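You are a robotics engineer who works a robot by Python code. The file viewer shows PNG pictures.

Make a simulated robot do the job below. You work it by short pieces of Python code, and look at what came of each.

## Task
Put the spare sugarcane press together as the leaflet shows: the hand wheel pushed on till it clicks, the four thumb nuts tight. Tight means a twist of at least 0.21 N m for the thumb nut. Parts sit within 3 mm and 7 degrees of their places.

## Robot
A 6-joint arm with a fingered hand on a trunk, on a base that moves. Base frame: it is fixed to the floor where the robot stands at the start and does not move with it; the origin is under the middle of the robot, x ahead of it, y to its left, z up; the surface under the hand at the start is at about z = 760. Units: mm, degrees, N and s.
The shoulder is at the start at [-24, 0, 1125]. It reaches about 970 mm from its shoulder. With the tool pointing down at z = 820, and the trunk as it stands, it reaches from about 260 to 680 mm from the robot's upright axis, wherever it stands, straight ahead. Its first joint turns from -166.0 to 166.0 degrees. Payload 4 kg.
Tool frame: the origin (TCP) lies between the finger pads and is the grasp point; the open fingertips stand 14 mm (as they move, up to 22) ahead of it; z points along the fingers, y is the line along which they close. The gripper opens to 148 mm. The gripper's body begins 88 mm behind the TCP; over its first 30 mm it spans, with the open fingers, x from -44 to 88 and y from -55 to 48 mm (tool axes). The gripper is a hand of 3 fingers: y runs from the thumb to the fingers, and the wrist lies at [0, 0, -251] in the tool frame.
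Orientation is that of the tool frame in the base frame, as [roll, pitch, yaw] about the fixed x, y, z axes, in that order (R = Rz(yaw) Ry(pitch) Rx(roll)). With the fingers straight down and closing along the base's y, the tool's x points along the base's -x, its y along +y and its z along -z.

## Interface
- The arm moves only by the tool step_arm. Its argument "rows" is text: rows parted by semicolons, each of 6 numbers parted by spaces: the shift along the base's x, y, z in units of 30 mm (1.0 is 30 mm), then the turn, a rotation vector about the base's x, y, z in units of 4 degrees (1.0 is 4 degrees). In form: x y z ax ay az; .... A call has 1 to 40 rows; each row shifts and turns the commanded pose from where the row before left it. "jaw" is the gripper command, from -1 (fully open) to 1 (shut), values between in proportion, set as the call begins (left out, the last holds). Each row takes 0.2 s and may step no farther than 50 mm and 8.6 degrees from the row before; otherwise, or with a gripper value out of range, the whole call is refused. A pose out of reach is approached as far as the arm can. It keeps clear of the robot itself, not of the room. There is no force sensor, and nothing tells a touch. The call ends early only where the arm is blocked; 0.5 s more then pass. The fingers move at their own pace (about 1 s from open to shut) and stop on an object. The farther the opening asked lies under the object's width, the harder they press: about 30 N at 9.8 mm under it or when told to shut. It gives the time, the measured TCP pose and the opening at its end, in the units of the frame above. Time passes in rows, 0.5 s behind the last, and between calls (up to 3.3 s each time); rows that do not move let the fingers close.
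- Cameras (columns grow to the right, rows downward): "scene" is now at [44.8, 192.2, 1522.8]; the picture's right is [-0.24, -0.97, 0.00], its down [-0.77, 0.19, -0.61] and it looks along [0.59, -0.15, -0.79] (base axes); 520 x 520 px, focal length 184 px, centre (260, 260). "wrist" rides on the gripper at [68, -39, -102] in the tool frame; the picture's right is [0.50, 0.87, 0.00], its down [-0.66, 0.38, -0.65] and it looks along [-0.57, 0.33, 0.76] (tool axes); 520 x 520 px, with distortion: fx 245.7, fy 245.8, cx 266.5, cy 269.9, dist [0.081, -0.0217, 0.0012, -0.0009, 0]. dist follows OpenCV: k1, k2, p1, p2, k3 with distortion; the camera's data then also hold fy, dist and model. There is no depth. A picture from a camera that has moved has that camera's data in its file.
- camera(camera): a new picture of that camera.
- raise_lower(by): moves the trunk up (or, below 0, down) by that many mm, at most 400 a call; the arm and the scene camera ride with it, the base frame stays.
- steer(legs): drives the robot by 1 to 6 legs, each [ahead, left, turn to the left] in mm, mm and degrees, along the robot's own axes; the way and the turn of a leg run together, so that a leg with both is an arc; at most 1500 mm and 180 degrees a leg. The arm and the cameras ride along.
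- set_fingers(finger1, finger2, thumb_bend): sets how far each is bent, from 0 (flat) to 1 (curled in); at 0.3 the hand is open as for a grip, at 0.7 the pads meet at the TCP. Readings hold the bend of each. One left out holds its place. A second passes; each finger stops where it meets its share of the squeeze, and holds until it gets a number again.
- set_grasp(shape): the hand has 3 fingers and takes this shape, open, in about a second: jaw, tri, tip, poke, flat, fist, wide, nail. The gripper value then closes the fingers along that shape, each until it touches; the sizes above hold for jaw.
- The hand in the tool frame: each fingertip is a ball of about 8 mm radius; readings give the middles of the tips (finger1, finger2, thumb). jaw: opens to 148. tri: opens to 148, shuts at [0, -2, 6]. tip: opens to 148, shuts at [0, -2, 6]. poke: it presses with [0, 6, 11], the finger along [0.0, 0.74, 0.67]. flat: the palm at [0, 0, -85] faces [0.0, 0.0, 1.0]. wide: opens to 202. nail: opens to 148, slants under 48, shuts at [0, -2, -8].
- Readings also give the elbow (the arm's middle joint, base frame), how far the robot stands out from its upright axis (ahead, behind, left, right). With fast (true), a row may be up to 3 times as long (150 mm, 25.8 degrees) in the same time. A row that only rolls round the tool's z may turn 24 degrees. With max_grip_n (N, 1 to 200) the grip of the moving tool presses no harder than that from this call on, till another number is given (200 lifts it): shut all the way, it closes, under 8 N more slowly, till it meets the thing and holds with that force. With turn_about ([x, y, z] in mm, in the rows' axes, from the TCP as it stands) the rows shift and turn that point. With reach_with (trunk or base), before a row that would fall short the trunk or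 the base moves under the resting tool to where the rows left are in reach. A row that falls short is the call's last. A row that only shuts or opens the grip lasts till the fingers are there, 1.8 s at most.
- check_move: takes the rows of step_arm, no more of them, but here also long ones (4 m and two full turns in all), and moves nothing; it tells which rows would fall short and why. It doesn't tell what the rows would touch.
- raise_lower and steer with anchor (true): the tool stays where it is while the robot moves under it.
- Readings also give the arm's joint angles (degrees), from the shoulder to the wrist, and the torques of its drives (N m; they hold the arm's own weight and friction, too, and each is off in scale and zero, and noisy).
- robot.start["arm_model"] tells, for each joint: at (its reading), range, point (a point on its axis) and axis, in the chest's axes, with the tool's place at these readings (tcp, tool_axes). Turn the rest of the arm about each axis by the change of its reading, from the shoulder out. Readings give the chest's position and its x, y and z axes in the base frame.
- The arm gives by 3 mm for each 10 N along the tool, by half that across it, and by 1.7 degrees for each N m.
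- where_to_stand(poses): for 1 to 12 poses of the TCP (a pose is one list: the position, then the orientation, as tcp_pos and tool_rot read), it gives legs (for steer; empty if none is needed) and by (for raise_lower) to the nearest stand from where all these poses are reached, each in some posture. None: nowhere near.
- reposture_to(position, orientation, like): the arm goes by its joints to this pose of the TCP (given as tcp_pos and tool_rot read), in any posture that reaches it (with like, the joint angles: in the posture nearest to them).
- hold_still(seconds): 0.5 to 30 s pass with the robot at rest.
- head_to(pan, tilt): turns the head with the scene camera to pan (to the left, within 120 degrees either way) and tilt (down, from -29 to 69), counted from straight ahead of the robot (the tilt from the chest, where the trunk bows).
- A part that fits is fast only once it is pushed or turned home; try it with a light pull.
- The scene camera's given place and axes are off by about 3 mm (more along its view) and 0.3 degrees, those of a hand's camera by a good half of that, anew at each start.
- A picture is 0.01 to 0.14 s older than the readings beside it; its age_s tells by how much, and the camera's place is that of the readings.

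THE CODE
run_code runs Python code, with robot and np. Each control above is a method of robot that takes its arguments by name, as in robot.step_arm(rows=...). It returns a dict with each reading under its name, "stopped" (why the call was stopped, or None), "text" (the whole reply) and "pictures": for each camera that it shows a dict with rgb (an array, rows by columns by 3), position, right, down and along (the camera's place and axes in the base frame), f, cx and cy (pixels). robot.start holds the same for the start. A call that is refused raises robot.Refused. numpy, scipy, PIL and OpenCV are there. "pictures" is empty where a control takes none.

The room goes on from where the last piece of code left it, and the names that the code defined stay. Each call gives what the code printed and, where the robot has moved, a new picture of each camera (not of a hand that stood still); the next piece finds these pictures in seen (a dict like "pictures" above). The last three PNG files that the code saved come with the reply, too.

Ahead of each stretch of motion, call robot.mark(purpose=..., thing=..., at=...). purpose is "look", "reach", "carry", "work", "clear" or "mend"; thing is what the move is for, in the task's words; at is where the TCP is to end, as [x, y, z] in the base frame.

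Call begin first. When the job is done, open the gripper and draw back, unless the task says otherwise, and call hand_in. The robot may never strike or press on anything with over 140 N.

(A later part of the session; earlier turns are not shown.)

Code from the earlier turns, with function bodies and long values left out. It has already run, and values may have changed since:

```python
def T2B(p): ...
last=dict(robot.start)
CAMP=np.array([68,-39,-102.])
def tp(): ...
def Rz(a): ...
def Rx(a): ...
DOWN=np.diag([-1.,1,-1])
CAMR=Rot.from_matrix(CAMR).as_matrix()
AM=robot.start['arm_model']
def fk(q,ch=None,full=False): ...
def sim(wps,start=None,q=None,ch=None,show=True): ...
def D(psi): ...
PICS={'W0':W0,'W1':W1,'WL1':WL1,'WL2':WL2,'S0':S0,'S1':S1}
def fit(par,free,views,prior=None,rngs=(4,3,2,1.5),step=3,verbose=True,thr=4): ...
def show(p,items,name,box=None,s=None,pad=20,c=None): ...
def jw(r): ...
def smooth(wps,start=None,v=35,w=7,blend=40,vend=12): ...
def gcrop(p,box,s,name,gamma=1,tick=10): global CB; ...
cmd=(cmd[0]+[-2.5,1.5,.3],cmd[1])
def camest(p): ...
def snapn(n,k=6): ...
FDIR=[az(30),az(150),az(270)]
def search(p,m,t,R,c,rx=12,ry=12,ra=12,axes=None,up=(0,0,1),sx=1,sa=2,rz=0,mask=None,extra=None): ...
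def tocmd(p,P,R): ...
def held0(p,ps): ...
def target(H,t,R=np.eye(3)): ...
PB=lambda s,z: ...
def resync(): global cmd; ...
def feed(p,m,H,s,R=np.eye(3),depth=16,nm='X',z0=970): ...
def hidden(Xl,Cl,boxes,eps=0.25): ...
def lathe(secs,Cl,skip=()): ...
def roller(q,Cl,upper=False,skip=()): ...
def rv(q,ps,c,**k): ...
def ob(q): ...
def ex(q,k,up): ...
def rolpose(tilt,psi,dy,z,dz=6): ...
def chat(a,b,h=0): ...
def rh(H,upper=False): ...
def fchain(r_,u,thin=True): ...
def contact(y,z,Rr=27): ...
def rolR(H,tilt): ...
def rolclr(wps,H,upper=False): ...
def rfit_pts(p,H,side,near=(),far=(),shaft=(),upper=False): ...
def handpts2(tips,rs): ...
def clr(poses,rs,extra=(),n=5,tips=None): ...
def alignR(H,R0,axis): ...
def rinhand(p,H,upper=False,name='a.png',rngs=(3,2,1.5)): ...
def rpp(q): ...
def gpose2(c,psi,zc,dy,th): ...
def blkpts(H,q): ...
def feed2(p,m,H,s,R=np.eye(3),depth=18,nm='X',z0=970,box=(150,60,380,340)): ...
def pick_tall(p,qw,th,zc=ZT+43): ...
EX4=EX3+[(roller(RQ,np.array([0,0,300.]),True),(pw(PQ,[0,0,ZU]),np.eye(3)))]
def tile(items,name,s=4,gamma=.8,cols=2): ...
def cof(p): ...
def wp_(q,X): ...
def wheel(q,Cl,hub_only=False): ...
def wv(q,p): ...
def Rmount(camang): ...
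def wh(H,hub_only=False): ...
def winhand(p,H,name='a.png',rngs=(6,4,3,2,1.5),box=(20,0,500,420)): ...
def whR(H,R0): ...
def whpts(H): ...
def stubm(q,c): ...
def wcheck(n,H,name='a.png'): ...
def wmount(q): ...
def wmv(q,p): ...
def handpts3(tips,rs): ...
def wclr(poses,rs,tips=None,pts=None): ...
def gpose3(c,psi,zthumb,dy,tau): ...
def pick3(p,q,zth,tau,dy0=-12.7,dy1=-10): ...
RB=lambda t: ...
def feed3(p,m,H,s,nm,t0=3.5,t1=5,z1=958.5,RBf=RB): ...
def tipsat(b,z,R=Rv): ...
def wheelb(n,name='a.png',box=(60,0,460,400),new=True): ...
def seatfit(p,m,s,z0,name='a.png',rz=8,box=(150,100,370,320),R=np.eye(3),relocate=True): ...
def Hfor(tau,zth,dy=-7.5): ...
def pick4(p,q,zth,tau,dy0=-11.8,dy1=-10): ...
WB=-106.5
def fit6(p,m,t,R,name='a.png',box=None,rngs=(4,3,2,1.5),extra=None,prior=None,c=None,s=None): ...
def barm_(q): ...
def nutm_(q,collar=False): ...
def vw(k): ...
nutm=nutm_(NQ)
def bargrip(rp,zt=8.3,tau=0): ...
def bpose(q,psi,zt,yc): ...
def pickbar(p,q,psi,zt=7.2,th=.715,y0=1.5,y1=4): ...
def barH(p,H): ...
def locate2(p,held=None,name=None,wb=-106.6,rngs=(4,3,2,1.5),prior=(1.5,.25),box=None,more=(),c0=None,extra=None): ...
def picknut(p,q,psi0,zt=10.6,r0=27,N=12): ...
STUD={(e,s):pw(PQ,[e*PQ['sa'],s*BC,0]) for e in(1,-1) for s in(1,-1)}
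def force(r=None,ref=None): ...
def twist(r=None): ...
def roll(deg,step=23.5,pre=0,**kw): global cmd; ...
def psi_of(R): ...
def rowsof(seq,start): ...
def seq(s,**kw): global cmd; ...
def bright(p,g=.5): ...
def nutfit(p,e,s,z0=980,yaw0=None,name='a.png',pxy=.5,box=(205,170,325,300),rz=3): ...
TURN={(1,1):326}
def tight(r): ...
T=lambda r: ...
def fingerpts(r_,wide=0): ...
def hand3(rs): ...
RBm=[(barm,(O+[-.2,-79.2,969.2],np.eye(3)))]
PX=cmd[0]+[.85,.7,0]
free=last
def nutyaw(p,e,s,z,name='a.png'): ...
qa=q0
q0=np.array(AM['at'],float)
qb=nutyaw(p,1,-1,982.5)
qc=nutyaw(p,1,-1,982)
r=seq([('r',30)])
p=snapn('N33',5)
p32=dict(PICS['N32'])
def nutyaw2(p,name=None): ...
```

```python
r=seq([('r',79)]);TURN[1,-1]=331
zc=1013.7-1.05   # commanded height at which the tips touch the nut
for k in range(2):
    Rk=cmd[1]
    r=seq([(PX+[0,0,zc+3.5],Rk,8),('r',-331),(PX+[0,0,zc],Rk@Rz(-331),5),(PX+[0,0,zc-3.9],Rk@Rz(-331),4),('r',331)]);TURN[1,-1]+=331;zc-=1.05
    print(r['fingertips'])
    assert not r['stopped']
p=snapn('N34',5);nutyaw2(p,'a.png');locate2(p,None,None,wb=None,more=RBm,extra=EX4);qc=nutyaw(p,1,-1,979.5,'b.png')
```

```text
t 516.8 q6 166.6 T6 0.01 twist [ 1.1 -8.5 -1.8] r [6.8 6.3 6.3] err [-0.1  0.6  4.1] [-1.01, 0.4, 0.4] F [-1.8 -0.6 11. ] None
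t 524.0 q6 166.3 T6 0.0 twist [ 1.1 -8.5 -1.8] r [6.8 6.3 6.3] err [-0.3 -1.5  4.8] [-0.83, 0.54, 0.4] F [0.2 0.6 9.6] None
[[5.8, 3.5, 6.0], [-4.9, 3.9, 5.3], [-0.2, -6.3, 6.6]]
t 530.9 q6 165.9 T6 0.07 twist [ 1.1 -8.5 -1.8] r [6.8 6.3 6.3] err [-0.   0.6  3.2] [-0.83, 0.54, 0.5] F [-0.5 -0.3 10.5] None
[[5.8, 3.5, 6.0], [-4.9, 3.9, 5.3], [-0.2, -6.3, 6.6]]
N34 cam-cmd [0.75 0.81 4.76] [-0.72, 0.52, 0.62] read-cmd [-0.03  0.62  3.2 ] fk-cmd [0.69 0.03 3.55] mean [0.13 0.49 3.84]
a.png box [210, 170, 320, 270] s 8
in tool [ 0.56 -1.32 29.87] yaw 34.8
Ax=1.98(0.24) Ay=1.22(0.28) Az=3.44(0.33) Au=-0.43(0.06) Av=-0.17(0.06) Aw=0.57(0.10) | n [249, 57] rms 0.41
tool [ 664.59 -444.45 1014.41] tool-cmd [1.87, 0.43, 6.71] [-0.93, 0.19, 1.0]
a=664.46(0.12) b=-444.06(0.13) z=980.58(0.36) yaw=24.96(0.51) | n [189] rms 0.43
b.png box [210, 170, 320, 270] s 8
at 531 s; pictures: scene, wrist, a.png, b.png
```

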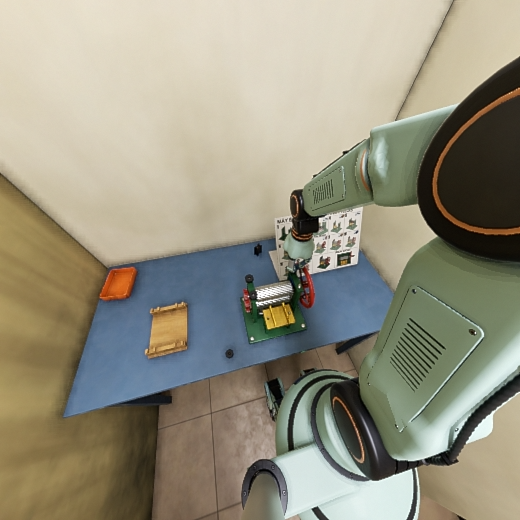

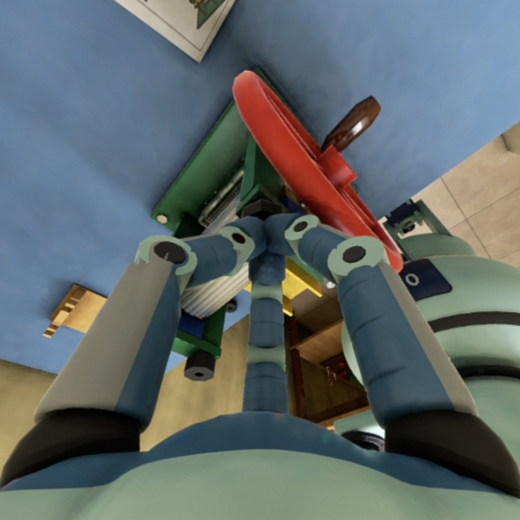

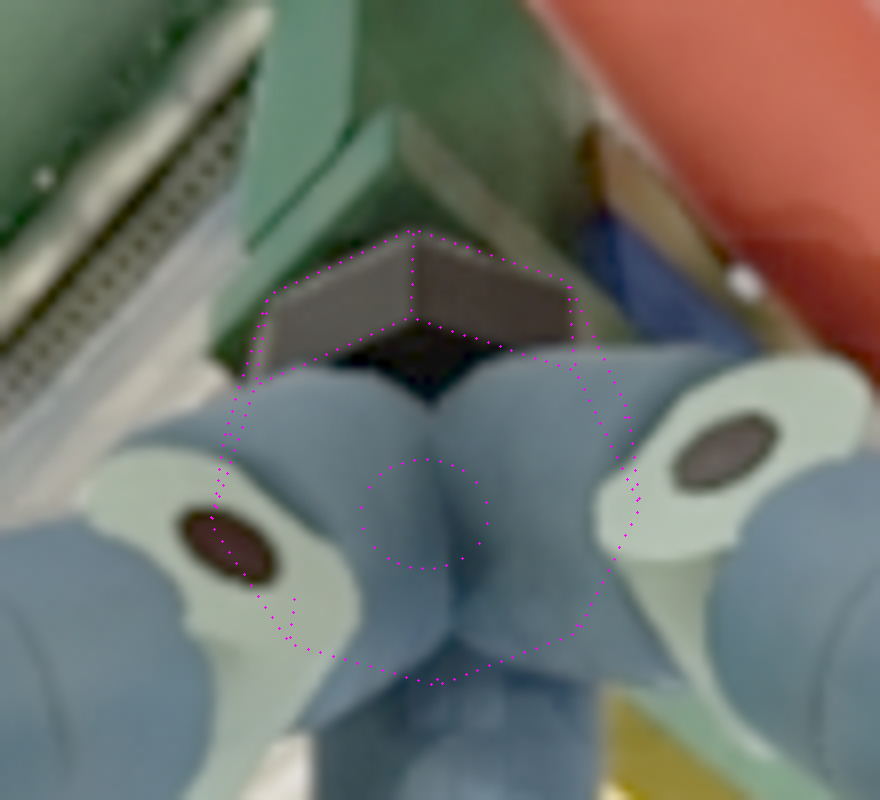

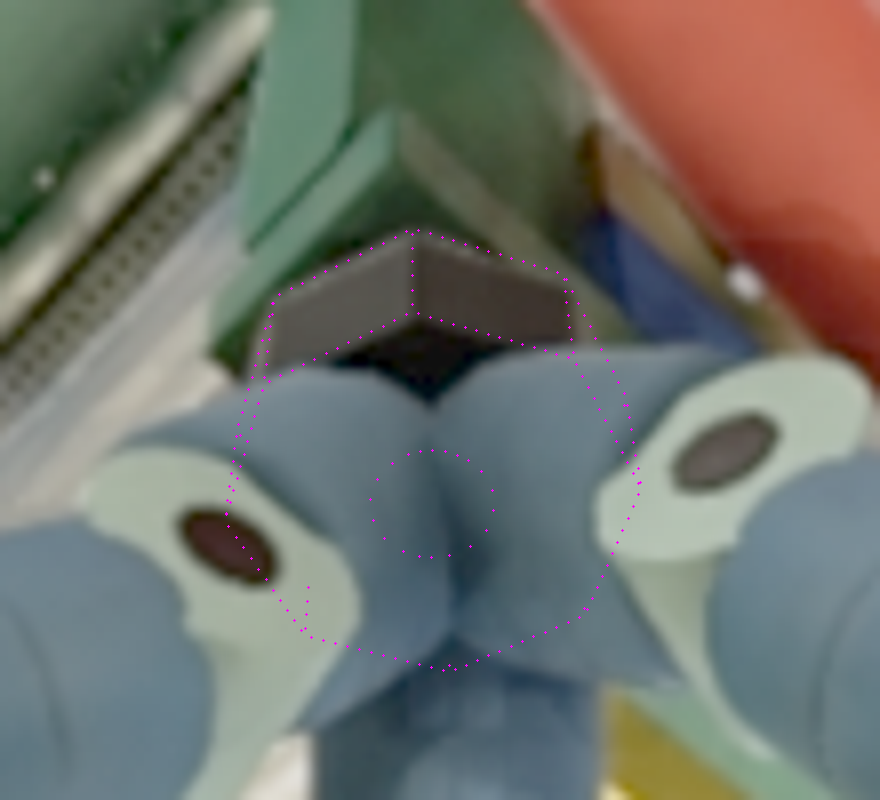

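```python
zc=1011.5;Rk=cmd[1]
r=seq([(PX+[0,0,zc+3.5],Rk,8),('r',-331)],jaw=jw(11));print(r['fingertips']);free=last
p=snapn('N35',6);gcrop(bright(p),(210,170,320,290),8,'a.png')
locate2(p,None,None,wb=None,more=RBm,extra=EX4);qc=nutyaw(p,1,-1,980,'b.png')
```

```text
t 534.6 q6 -165.2 T6 -0.03 twist [-3.4  2.1 -1.1] r [11.2 11.8 10.4] err [ 0.3 -0.6 -0.8] [-0.63, 1.03, 0.49] F [0.1 2.2 1.2] None
[[10.0, 5.0, 6.1], [-10.4, 5.5, 6.3], [-0.2, -10.4, 5.7]]
N35 cam-cmd [1.98 1.06 0.52] [-0.69, 1.01, 0.59] read-cmd [ 0.32 -0.64 -0.8 ] fk-cmd [ 0.69  0.45 -0.08] mean [ 0.66  0.29 -0.12]
Ax=0.72(0.31) Ay=0.22(0.24) Az=1.47(0.29) Au=0.21(0.04) Av=-0.01(0.07) Aw=-0.01(0.06) | n [233, 105] rms 0.32
tool [ 664.13 -444.   1016.61] tool-cmd [1.41, 0.88, 1.61] [-0.28, 0.7, 0.4]
a=664.36(0.09) b=-444.18(0.14) z=981.68(0.35) yaw=-11.91(0.91) | n [149] rms 0.37
b.png box [210, 170, 320, 270] s 8
at 535 s; pictures: scene, wrist, a.png, b.png
```

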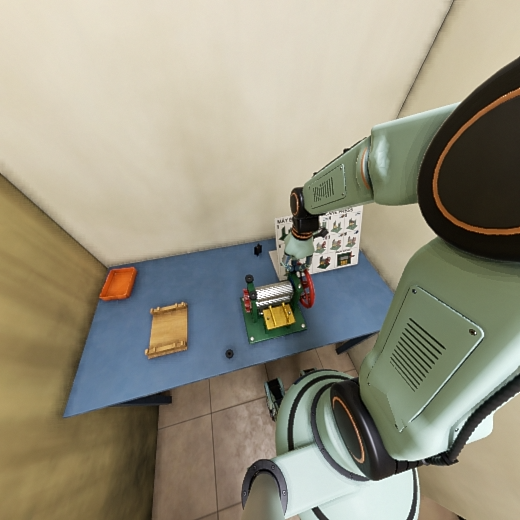

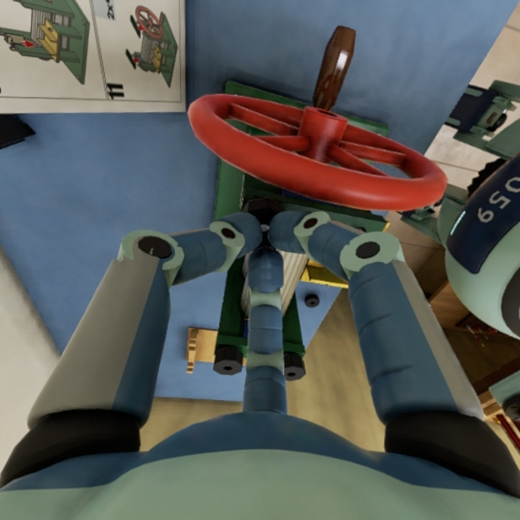

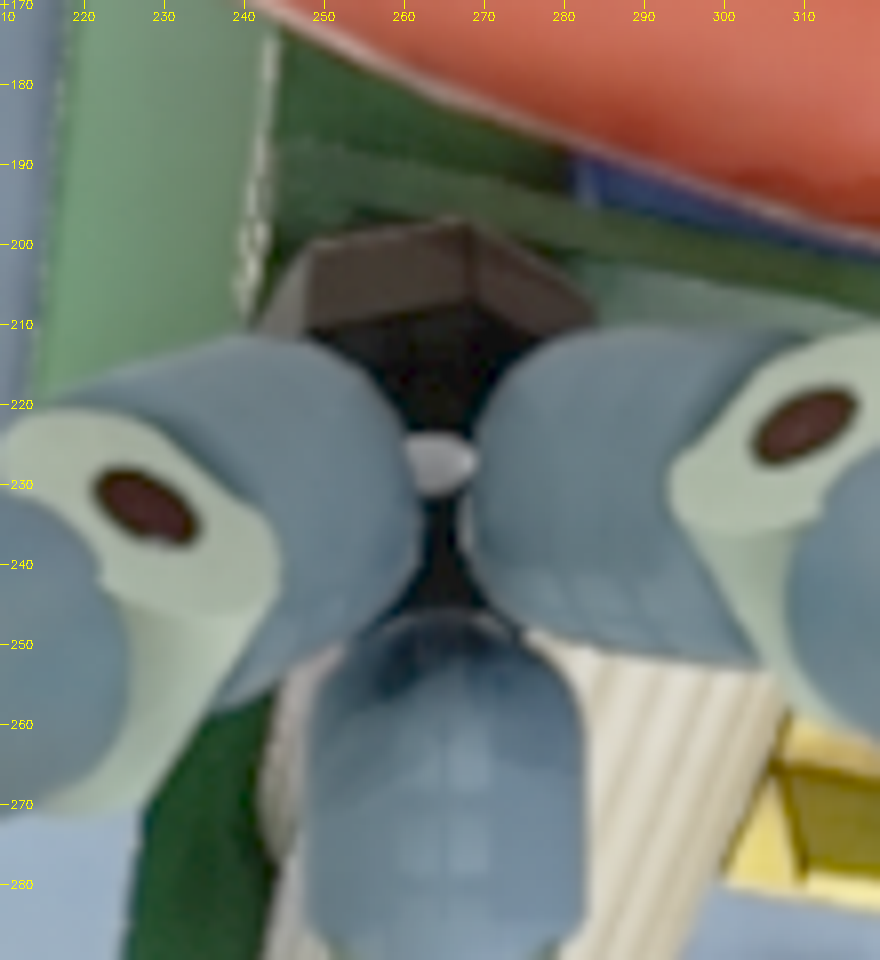

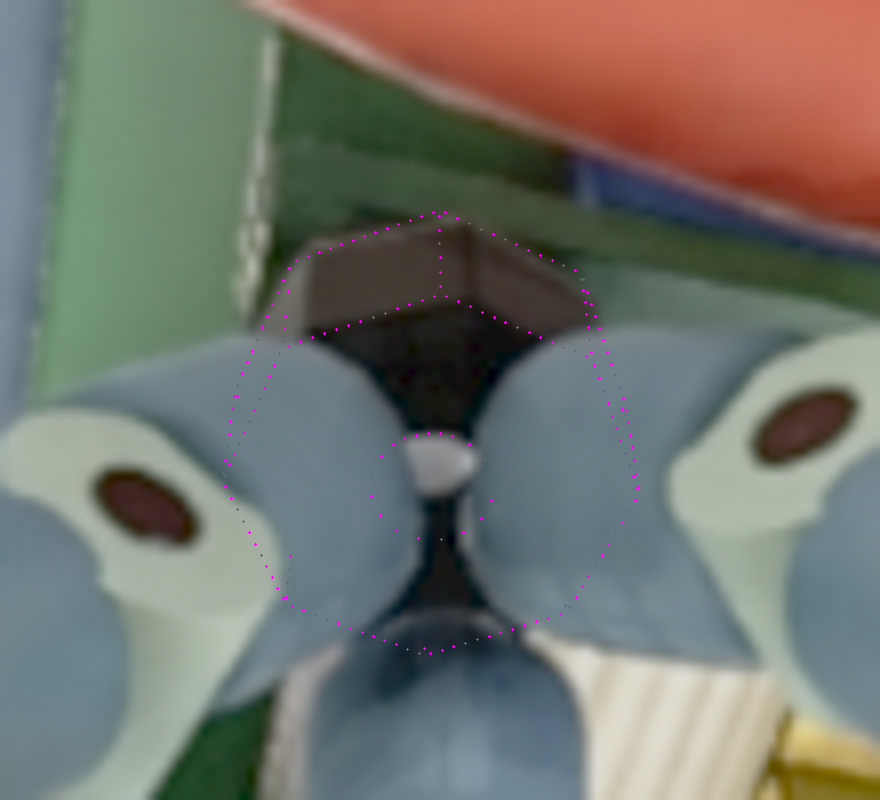

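```python
r=seq([(PX+[0,0,zc],cmd[1],5),(PX+[0,0,zc-5.3],cmd[1],2.7),('r',150)]);done=150;print(r['fingertips'])
p=snapn('N36',4);y0=nutyaw2(p)
while done<331-29:
    r=seq([('r',30)]);done+=30
    p=snapn('N36',4);y1=nutyaw2(p,'a.png');slip=(y0-y1+10)%45-10;y0=y1;print('slip',round(slip,1))
    if slip>17: break
TURN[1,-1]+=done;print(TURN)
```

```text
t 536.9 q6 -17.8 T6 0.01 twist [-3.7 -6.2 -0.6] r [10.4 11.5  9.7] err [0.5 2.4 3.9] [0.72, -0.86, 0.4] F [ 0.6 -2.3 14.1] None
[[9.3, 4.6, 5.8], [-9.3, 6.8, 5.9], [-0.1, -9.7, 6.4]]
N36 cam-cmd [1.7  2.03 5.82] [0.79, -0.74, 0.64] read-cmd [0.51 2.44 3.9 ] fk-cmd [1.23 0.35 4.11] mean [0.82 1.61 4.61]
in tool [ 0.9  -0.49 28.93] yaw 1.3
t 537.8 q6 12.7 T6 0.0 twist [-3.7 15.3 -0.6] r [10.4 11.1  9.7] err [0.  2.5 3.8] [0.57, -1.22, 0.39] F [-1.1 -2.5 11.2] None
N36 cam-cmd [1.36 0.88 3.8 ] [0.57, -1.07, 0.49] read-cmd [0.01 2.49 3.8 ] fk-cmd [0.87 0.55 4.08] mean [0.41 1.31 3.89]
a.png box [210, 170, 320, 270] s 8
in tool [ 0.77  0.02 29.01] yaw 43.8
slip 2.5
t 538.7 q6 43.8 T6 -0.06 twist [-3.7 15.3 -1.2] r [10.4 11.1  9.9] err [-0.2 -0.3  3.4] [-0.1, -1.06, 0.4] F [-0.9 -1.2 10.2] None
N36 cam-cmd [1.73 1.27 3.62] [-0.03, -1.09, 0.41] read-cmd [-0.2  -0.27  3.4 ] fk-cmd [ 0.74 -0.19  4.1 ] mean [0.42 0.27 3.7 ]
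a.png box [210, 170, 320, 270] s 8
in tool [ 2.29  0.31 28.99] yaw 38.6
slip 5.2
t 539.6 q6 74.9 T6 0.03 twist [-1.1 -1.4 -3.5] r [11.2 11.1  9.8] err [-0.9  1.4  3.6] [-0.69, -0.57, 0.4] F [-1.5 -2.   9.4] None
N36 cam-cmd [0.75 1.28 5.16] [-0.45, -0.67, 0.36] read-cmd [-0.94  1.41  3.6 ] fk-cmd [-0.13  0.55  4.36] mean [-0.44  1.08  4.37]
a.png box [210, 170, 320, 270] s 8
in tool [ 2.46 -0.05 29.88] yaw 36.1
slip 2.4
t 540.5 q6 105.1 T6 -0.06 twist [-1.1 -1.4  1.1] r [11.2 11.1 10.8] err [-1.3  1.5  3.5] [-0.9, -0.57, 0.6] F [-2.7 -0.7 11.8] None
N36 cam-cmd [-0.56  0.05  4.38] [-0.7, -0.49, 0.68] read-cmd [-1.33  1.53  3.5 ] fk-cmd [-1.03  0.99  4.27] mean [-1.3   0.86  4.05]
a.png box [210, 170, 320, 270] s 8
in tool [ 3.14 -1.26 28.89] yaw 34.0
slip 2.1
t 541.4 q6 135.4 T6 0.01 twist [ 0.1 -5.7  1. ] r [ 8.   8.7 12. ] err [-0.5  2.1  1.9] [-0.85, 0.03, 0.6] F [1.1 0.5 5.5] None
N36 cam-cmd [1.21 2.7  3.14] [-0.81, -0.03, 0.53] read-cmd [-0.52  2.12  1.9 ] fk-cmd [0.32 1.95 2.8 ] mean [0.   2.26 2.61]
a.png box [210, 170, 320, 270] s 8
in tool [ 2.44 -1.43 29.93] yaw 23.5
slip 10.5
t 542.3 q6 165.4 T6 -0.04 twist [ 1.2 -2.1 -2.5] r [8.3 7.  9.1] err [1.  1.4 1.1] [-0.8, 0.33, 0.4] F [ 1.1 -2.1  3. ] None
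N36 cam-cmd [1.22 3.23 2.5 ] [-0.73, 0.23, 0.53] read-cmd [1.05 1.44 1.1 ] fk-cmd [1.21 1.83 2.45] mean [0.83 2.17 2.01]
a.png box [210, 170, 320, 270] s 8
in tool [ 1.21 -1.02 29.9 ] yaw 37.7
slip 30.8
{(1, 1): 1161, (-1, 1): 1208, (1, -1): 1323}
at 542 s; pictures: scene, wrist, a.png
```

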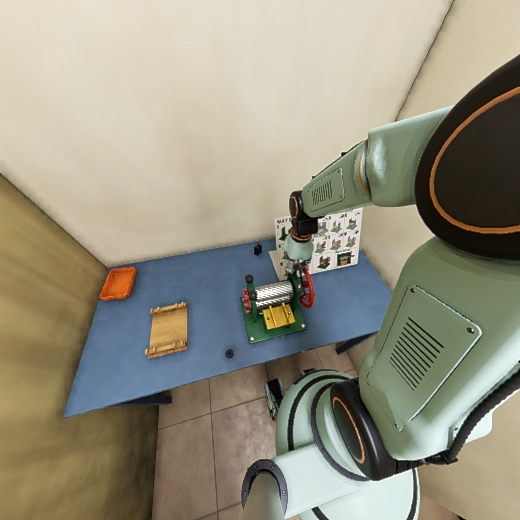

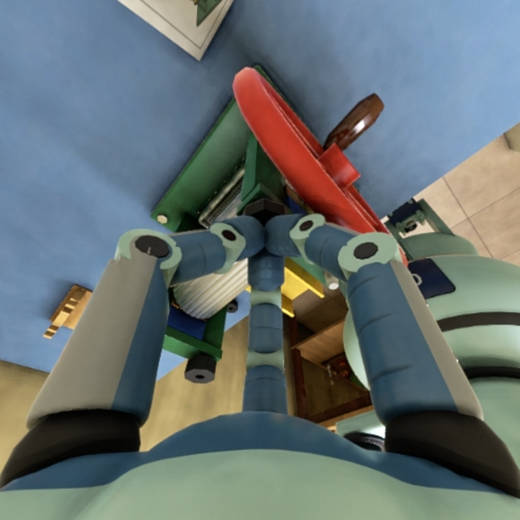

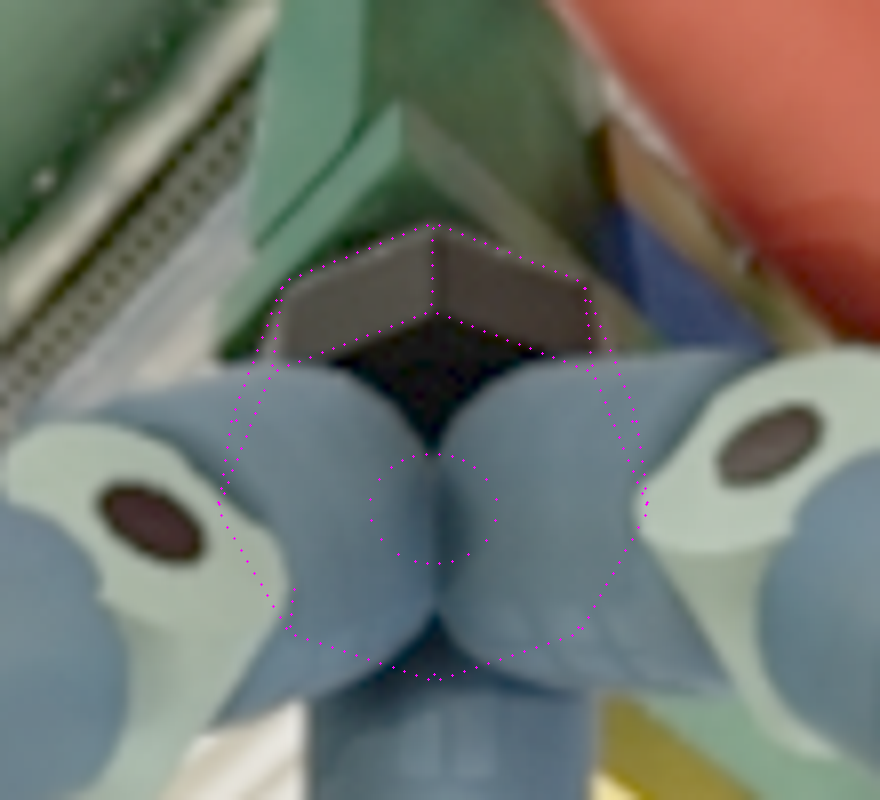

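```python
def sidepose(e,psi,lean,psic,zt=989.6,dirn=0):
    R=Rz(psi-psic)@Rz(dirn)@Rx(-lean)@Rz(-dirn)@D(psic);return STUD[e,-1]+[0,0,zt]-R@[0,0,6],R
for e,psic in ((1,-187),(-1,-173)):
  for lean in (8,12,15):
    for r_ in (19.5,23.5):
        hp_=hand3([r_]*3);row=[wclr([sidepose(e,psic+d,lean,psic)],None,pts=hp_)[0] for d in range(-30,31,5)]
        print(e,lean,r_,row)
print(list(range(-30,31,5)))
P,R=sidepose(1,-187,12,-187);print([(P+R@(u*19.5+[0,0,6])-STUD[1,-1]).round(1).tolist() for u in FDIR]);print(clr([sidepose(1,-187+d,12,-187) for d in (-20,0,20)],[23.5]*3))
sim([sidepose(1,-187+d,12,-187) for d in (20,-22)],start=cmd)
```

```text
1 8 19.5 [-2.3, -1.3, -0.1, 1.3, 2.7, 4.1, 5.7, 5.3, 3.1, 1.1, -0.7, -2.2, -3.6]
1 8 23.5 [-5.1, -3.9, -2.6, -1.0, 0.5, 2.1, 3.9, 3.7, 1.4, -0.8, -2.8, -4.6, -6.2]
1 12 19.5 [-1.5, -0.4, 0.7, 1.9, 3.3, 4.6, 6.0, 6.5, 4.5, 2.5, 0.7, -1.0, -2.4]
1 12 23.5 [-4.4, -3.2, -1.9, -0.6, 0.9, 2.6, 4.3, 5.0, 2.6, 0.4, -1.6, -3.4, -5.0]
1 15 19.5 [-0.9, 0.1, 1.2, 2.4, 3.6, 4.9, 6.3, 7.4, 5.3, 3.4, 1.6, -0.1, -1.6]
1 15 23.5 [-3.8, -2.8, -1.6, -0.2, 1.3, 3.0, 4.7, 5.8, 3.5, 1.4, -0.7, -2.5, -4.1]
-1 8 19.5 [-3.5, -2.2, -0.6, 1.2, 3.2, 5.4, 5.8, 4.2, 2.8, 1.4, 0.1, -1.2, -2.2]
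-1 8 23.5 [-6.1, -4.5, -2.7, -0.7, 1.5, 3.8, 4.0, 2.2, 0.6, -0.9, -2.4, -3.8, -4.9]
-1 12 19.5 [-2.3, -0.9, 0.8, 2.6, 4.5, 6.6, 6.1, 4.7, 3.4, 2.0, 0.8, -0.3, -1.4]
-1 12 23.5 [-4.9, -3.3, -1.5, 0.5, 2.7, 5.1, 4.4, 2.7, 1.0, -0.5, -1.8, -3.1, -4.3]
-1 15 19.5 [-1.5, -0.0, 1.7, 3.5, 5.4, 7.5, 6.4, 5.0, 3.7, 2.5, 1.3, 0.2, -0.7]
-1 15 23.5 [-4.1, -2.4, -0.6, 1.4, 3.6, 5.9, 4.8, 3.1, 1.4, -0.1, -1.5, -2.6, -3.7]
[-30, -25, -20, -15, -10, -5, 0, 5, 10, 15, 20, 25, 30]
[[15.6, -11.5, 992.0], [-17.9, -7.5, 991.2], [2.4, 18.9, 985.6]]
[('barR/tip', 2.9), ('stud/tip', 9.6), ('blueR/tip', 12.6), ('post/tip', 12.9), ('stud/mid', 22.2)]
[ 663.74 -443.01  995.47] [ -5.45   6.59 125.5  -19.82  38.98  97.61] 
[ 664.64 -443.03  995.47] [ -4.84  11.15 118.4  -15.01  49.35 134.2 ]
at 542 s; pictures: none, as the robot has not moved
```

```python
import inspect
p=snapn('Z0',4)
show(bright(p),[],'a.png',box=(0,0,520,520),s=2)
```

```text
Z0 cam-cmd [1.22 3.23 2.5 ] [-0.73, 0.23, 0.53] read-cmd [1.05 1.44 1.1 ] fk-cmd [1.21 1.83 2.45] mean [0.83 2.17 2.01]
a.png box [0, 0, 520, 520] s 2
at 542 s; pictures: a.png
```

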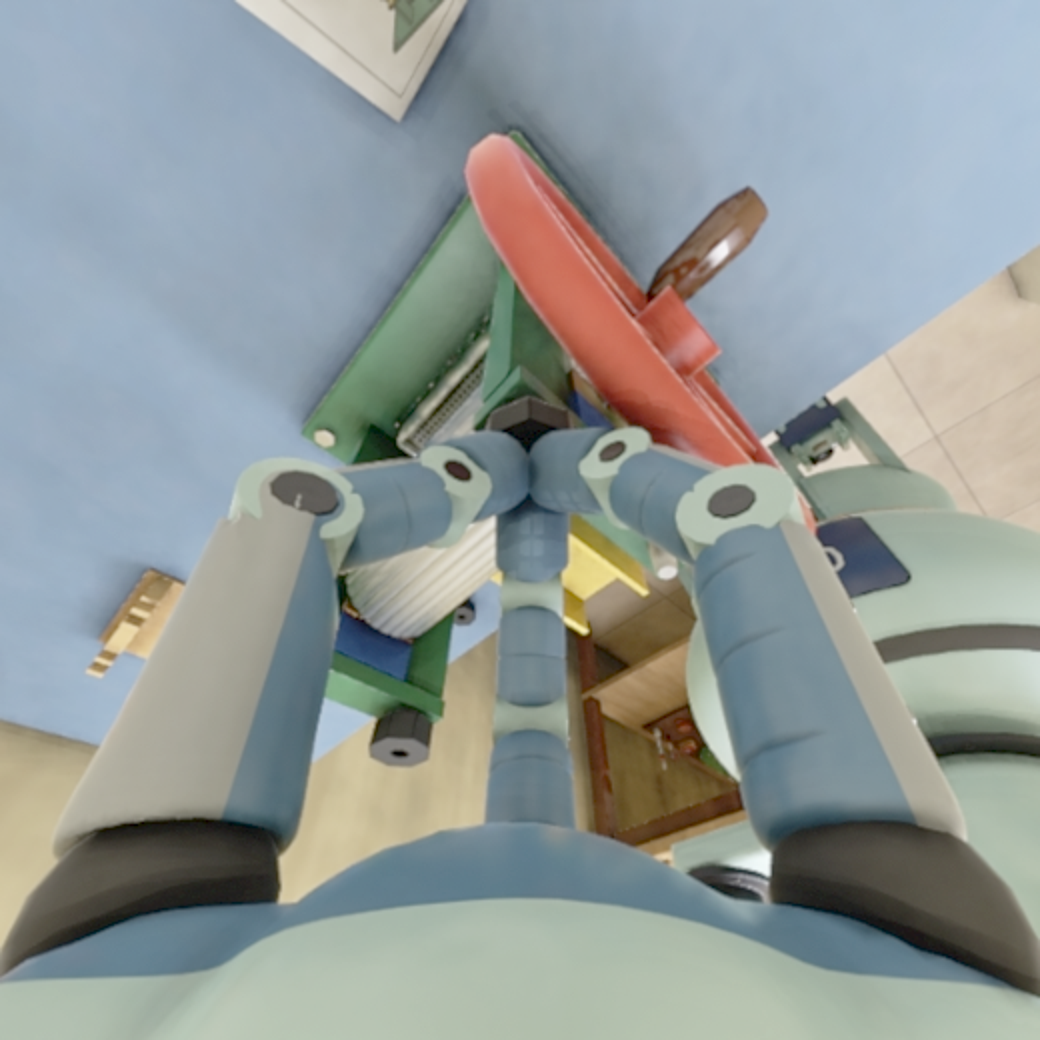

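```python
print(TURN if len(str(TURN))<1500 else str(TURN)[:1500]); print(WB)
y=nutyaw2(p,'b.png')
for d in (-24,-20,-16,-11,-5,0,5,10,15,20):
    P,R=sidepose(1,-187+d,12,-187)
    print(d,P.round(1),wclr([(P,R)],[22.5]*3),wclr([(P,R)],[23.5]*3),wclr([(P,R)],[25]*3))
```

```text
{(1, 1): 1161, (-1, 1): 1208, (1, -1): 1323}
-106.5
b.png box [210, 170, 320, 270] s 8
in tool [ 1.2  -1.02 29.9 ] yaw 37.8
-24 [ 664.7 -443.   995.5] (-0.9, 'tip', [44.0, -100.0, 996.0]) (-1.5, 'tip', [45.0, -101.0, 996.0]) (-2.5, 'tip', [44.0, -101.0, 993.0])
-20 [ 664.6 -443.   995.5] (0.3, 'tip', [46.0, -99.0, 996.0]) (-0.3, 'tip', [45.0, -99.0, 993.0]) (-1.4, 'tip', [46.0, -100.0, 993.0])
-16 [ 664.5 -443.   995.5] (1.4, 'tip', [45.0, -97.0, 992.0]) (0.8, 'tip', [46.0, -98.0, 993.0]) (-0.2, 'tip', [47.0, -99.0, 993.0])
-11 [ 664.4 -443.   995.5] (2.8, 'tip', [47.0, -96.0, 992.0]) (2.2, 'tip', [48.0, -96.0, 993.0]) (1.4, 'tip', [49.0, -97.0, 993.0])
-5 [ 664.3 -442.9  995.5] (4.7, 'tip', [49.0, -94.0, 992.0]) (4.2, 'tip', [49.0, -95.0, 993.0]) (3.5, 'tip', [50.0, -96.0, 993.0])
0 [ 664.2 -442.9  995.5] (6.3, 'tip', [50.0, -92.0, 992.0]) (5.9, 'tip', [51.0, -93.0, 993.0]) (5.3, 'tip', [52.0, -94.0, 993.0])
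5 [ 664.1 -442.9  995.5] (6.8, 'tip', [3.0, -91.0, 1006.0]) (6.4, 'tip', [3.0, -91.0, 1007.0]) (5.8, 'tip', [1.0, -92.0, 1007.0])
10 [ 664.  -443.   995.5] (4.4, 'tip', [5.0, -93.0, 1006.0]) (4.0, 'tip', [4.0, -94.0, 1007.0]) (3.3, 'tip', [3.0, -94.0, 1007.0])
15 [ 663.8 -443.   995.5] (2.1, 'tip', [6.0, -96.0, 1006.0]) (1.6, 'tip', [5.0, -96.0, 1007.0]) (0.9, 'tip', [4.0, -97.0, 1007.0])
20 [ 663.7 -443.   995.5] (0.0, 'tip', [7.0, -98.0, 1006.0]) (-0.5, 'tip', [7.0, -98.0, 1007.0]) (-1.4, 'tip', [6.0, -99.0, 1007.0])
at 542 s; pictures: b.png
```

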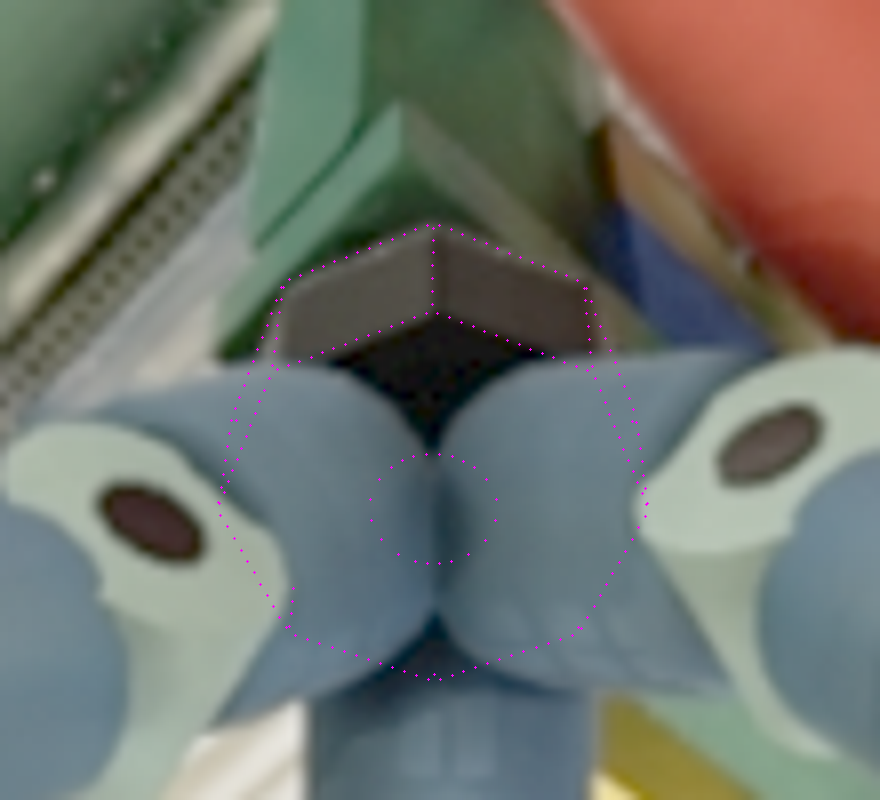

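```python
OFF=np.array([1.3,0.9,0.])
def sp(e,d,dz=0,lean=12,off=None):
    psic={1:-187,-1:-173}[e];P,R=sidepose(e,psic+d,lean,psic);return P-(OFF if off is None else off)+[0,0,dz],R
Pa,Ra=sp(1,13,22)
# clearance on the way in
path=[(cmd[0]+[0,0,8],cmd[1])]+[(w[0],w[1]) for w in smooth([(Pa,Ra)],(cmd[0]+[0,0,8],cmd[1]),10,4)]
print(wclr([(P+OFF,R) for P,R in path],[11]*3))
print(wclr([(sp(1,13,dz)[0]+OFF,Ra) for dz in range(22,-1,-2)],[23.5]*3))
```

```text
(8.9, 'tip', [27.0, -94.0, 1015.0])
(2.5, 'tip', [5.0, -95.0, 1007.0])
at 542 s; pictures: none, as the robot has not moved
```

```python
print(clr([(sp(1,d)[0]+OFF,sp(1,d)[1]) for d in range(-20,16,5)],[22.5]*3))
robot.mark(purpose='reach',thing='thumb nut',at=T2B(sp(1,13)[0]).tolist())
r=seq([(cmd[0]+[0,0,9],cmd[1]),('r',-66),(Pa,Ra)],jaw=jw(11),max_grip_n=30)
free=r
p=snapn('Z1',4)
locate2(p,None,'a.png',wb=WB,more=RBm,extra=EX4)
```

```text
[('barR/tip', 2.3), ('stud/tip', 8.6), ('post/tip', 12.5), ('blueR/tip', 13.2), ('stud/mid', 22.6)]
t 544.2 q6 104.2 T6 -0.11 twist [3.2 1.5 1.6] r [10.8 10.7 11. ] err [-0.1  0.4  1.1] [-0.82, -0.64, 0.32] F [ 0.3 -0.2 -0.5] None
Z1 cam-cmd [1.42 0.27 0.96] [-0.64, -0.56, 0.43] read-cmd [-0.08  0.39  1.13] fk-cmd [0.52 1.55 0.7 ] mean [0.29 0.74 0.93]
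Ax=0.93(0.23) Ay=0.53(0.30) Az=-0.56(0.21) Au=-0.07(0.06) Av=0.22(0.04) Aw=0.20(0.09) | n [212, 55, 143] rms 0.32
tool [ 663.67 -442.92 1018.14] tool-cmd [1.08, 0.95, 0.67] [-0.52, -0.18, 0.5]
a.png box [0, 0, 354, 333] s 3.39
at 544 s; pictures: scene, wrist, a.png
```

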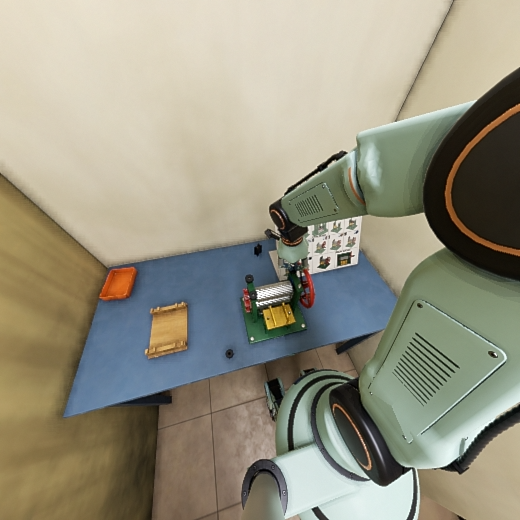

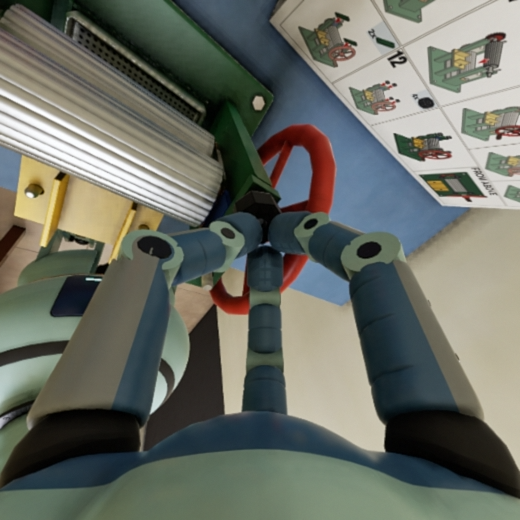

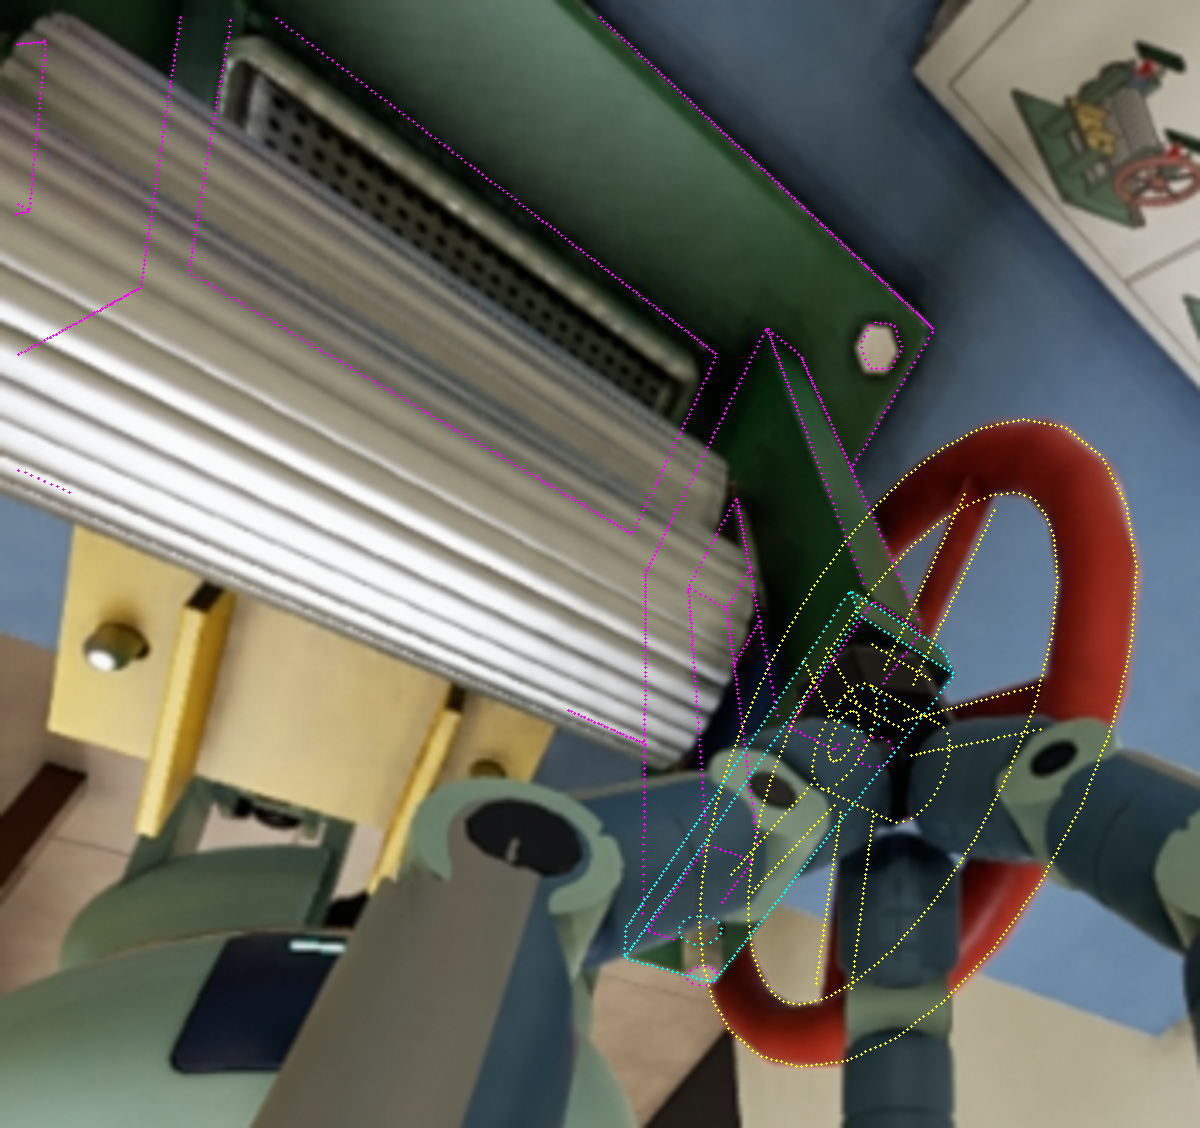

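```python
OFF=np.array([1.1,0.95,0.6])
r=seq([(sp(1,13,18)[0],Ra,2),(sp(1,13,0)[0],Ra,6)],jaw=jw(24.5),max_grip_n=30)
print(r['fingertips'])
```

```text
t 545.8 q6 106.3 T6 -0.06 twist [0.9 0.6 1.2] r [24.1 23.4 24.2] err [1.5 1.5 0.6] [-0.83, -0.54, 0.12] F [0.1 0.6 2. ] None
[[20.7, 12.4, 6.2], [-20.4, 11.5, 5.7], [0.5, -24.2, 5.6]]
at 546 s; pictures: scene, wrist
```

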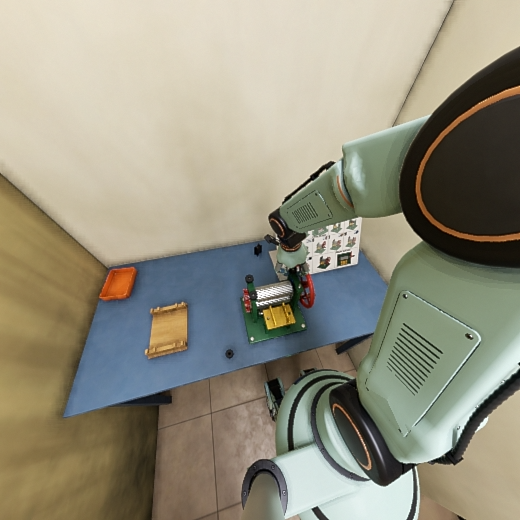

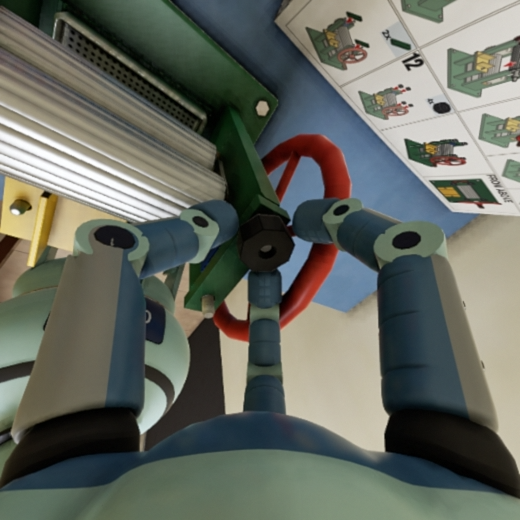

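```python
p=snapn('Z2',4);q=nutfit(p,1,-1,978.4,name='b.png');print(q)
free=last
robot.mark(purpose='work',thing='thumb nut',at=T2B(sp(1,-19)[0]).tolist())
def arc(e,d0,d1,step=5.5,dz=0):
    n=int(np.ceil(abs(d1-d0)/step));return [sp(e,d,dz) for d in np.linspace(d0,d1,n+1)[1:]]
r=seq([('z',)]+arc(1,13,-19),jaw=1,max_grip_n=30)
print(r['fingertips'],r['joint torques'])
p=snapn('Z3',4);q=nutfit(p,1,-1,978.4,name='a.png');print(q)
```

```text
Z2 cam-cmd [ 1.88  0.92 -0.41] [-0.72, -0.52, 0.28] read-cmd [1.49 1.47 0.63] fk-cmd [ 0.64  1.2  -0.21] mean [1.  1.2 0. ]
a=664.52(0.18) b=-444.34(0.21) z=979.06(0.32) yaw=-22.49(0.42) | n [227] rms 0.37
b.png box [205, 170, 325, 300] s 8
{'a': np.float64(664.5212220485971), 'b': np.float64(-444.344703108423), 'z': np.float64(979.0603170514613), 'yaw': np.float64(-22.48833342886749)}
t 547.8 q6 133.2 T6 -0.04 twist [ -4.2 -10.   -1.5] r [17.9 18.8 18.8] err [ 0.9  1.3 -1.6] [-0.89, -0.51, 0.63] F [ 1.4  3.5 -8.1] None
[[16.1, 7.8, 4.5], [-14.4, 12.1, 5.1], [-0.5, -18.8, 4.9]] [2.51, -14.82, 1.57, -5.82, -0.97, 0.51, -0.04]
Z3 cam-cmd [ 2.58  1.97 -1.01] [-0.79, -0.65, 0.61] read-cmd [ 0.93  1.26 -1.57] fk-cmd [ 1.05  1.55 -1.34] mean [ 1.19  1.6  -1.3 ]
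a=664.63(0.35) b=-444.48(0.12) z=978.52(0.47) yaw=4.07(0.43) | n [117] rms 0.34
a.png box [205, 170, 325, 300] s 8
{'a': np.float64(664.6282544517976), 'b': np.float64(-444.47586916770354), 'z': np.float64(978.5155876011432), 'yaw': np.float64(4.0667714399790755)}
at 548 s; pictures: scene, wrist, b.png, a.png
```

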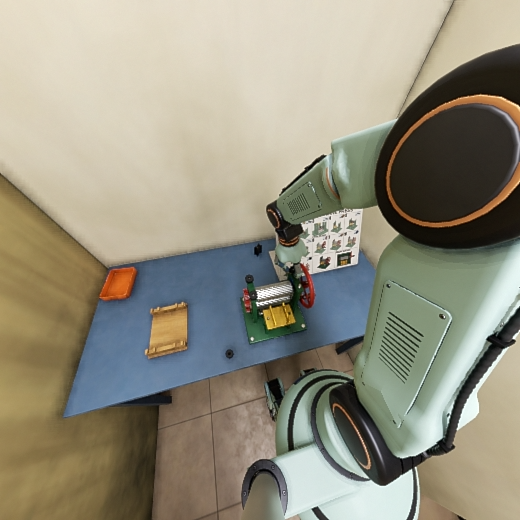

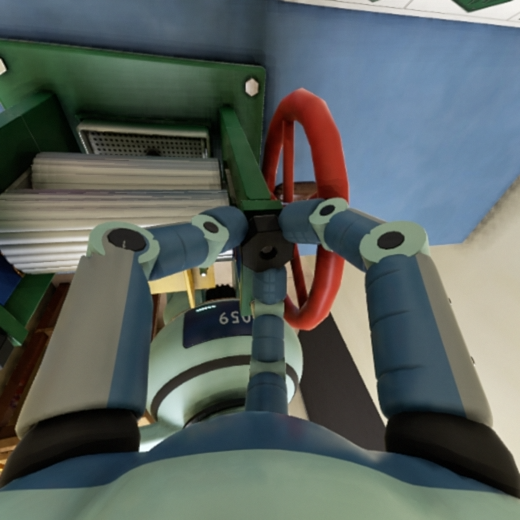

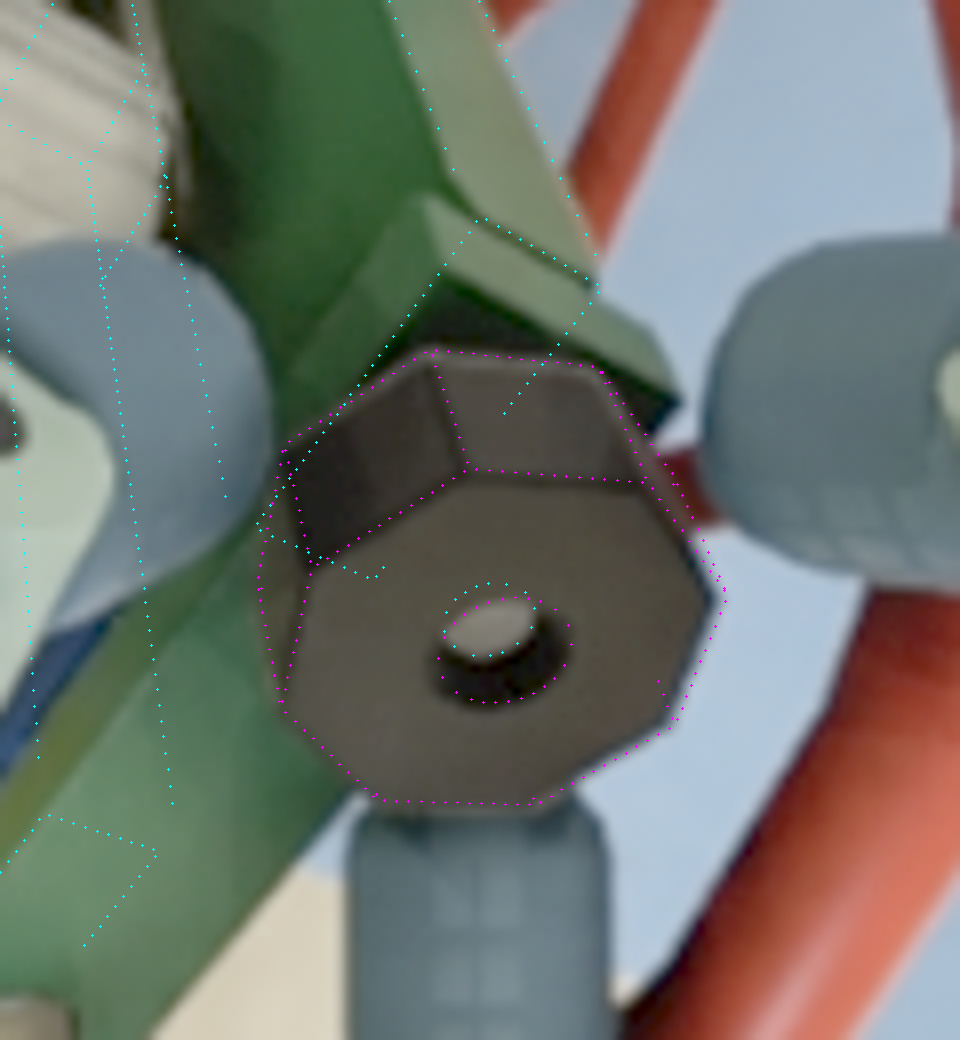

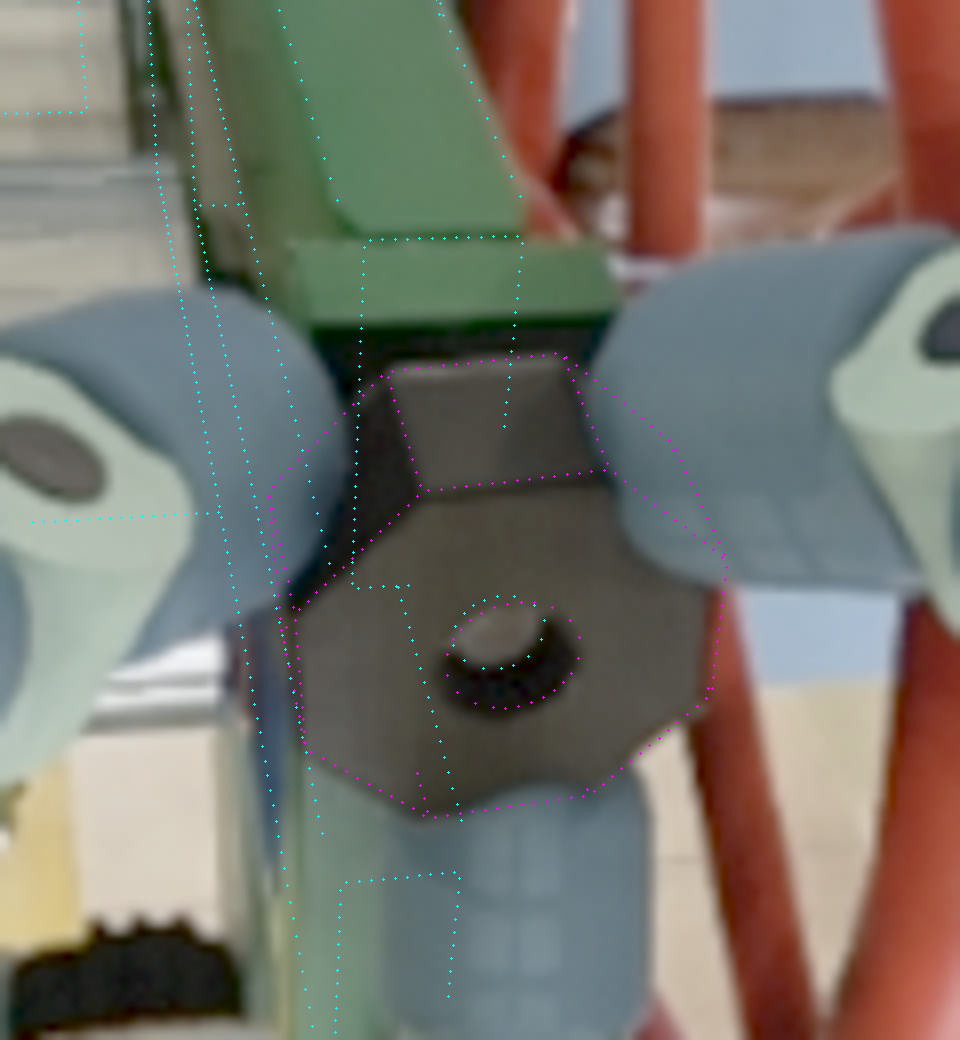

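```python
def t6(n=12):
    v=[]
    for i in range(n):
        r_=robot.camera(camera='wrist');v.append(r_['joint torques'])
    v=np.array(v);print('T6',v[:,-1].mean().round(3),v[:,-1].std().round(3),v.mean(0).round(2),r_['t']);return v.mean(0)
tq=t6()
for k in list(PICS)[-45:]:
    rd=PICS[k].get('rd')
    if rd: print(k,rd['t'],rd['joint torques'][-1],twist(rd).round(1),np.hypot(*np.array(rd['fingertips'])[:,:2].T).round(1))
```

```text
Traceback (most recent call last):
  File "code285", line 6, in <module>
    tq=t6()
  File "code285", line 4, in t6
    r_=robot.camera(camera='wrist');v.append(r_['joint torques'])
                                             ~~^^^^^^^^^^^^^^^^^
KeyError: 'joint torques'
at 548 s; pictures: none, as the robot has not moved
```

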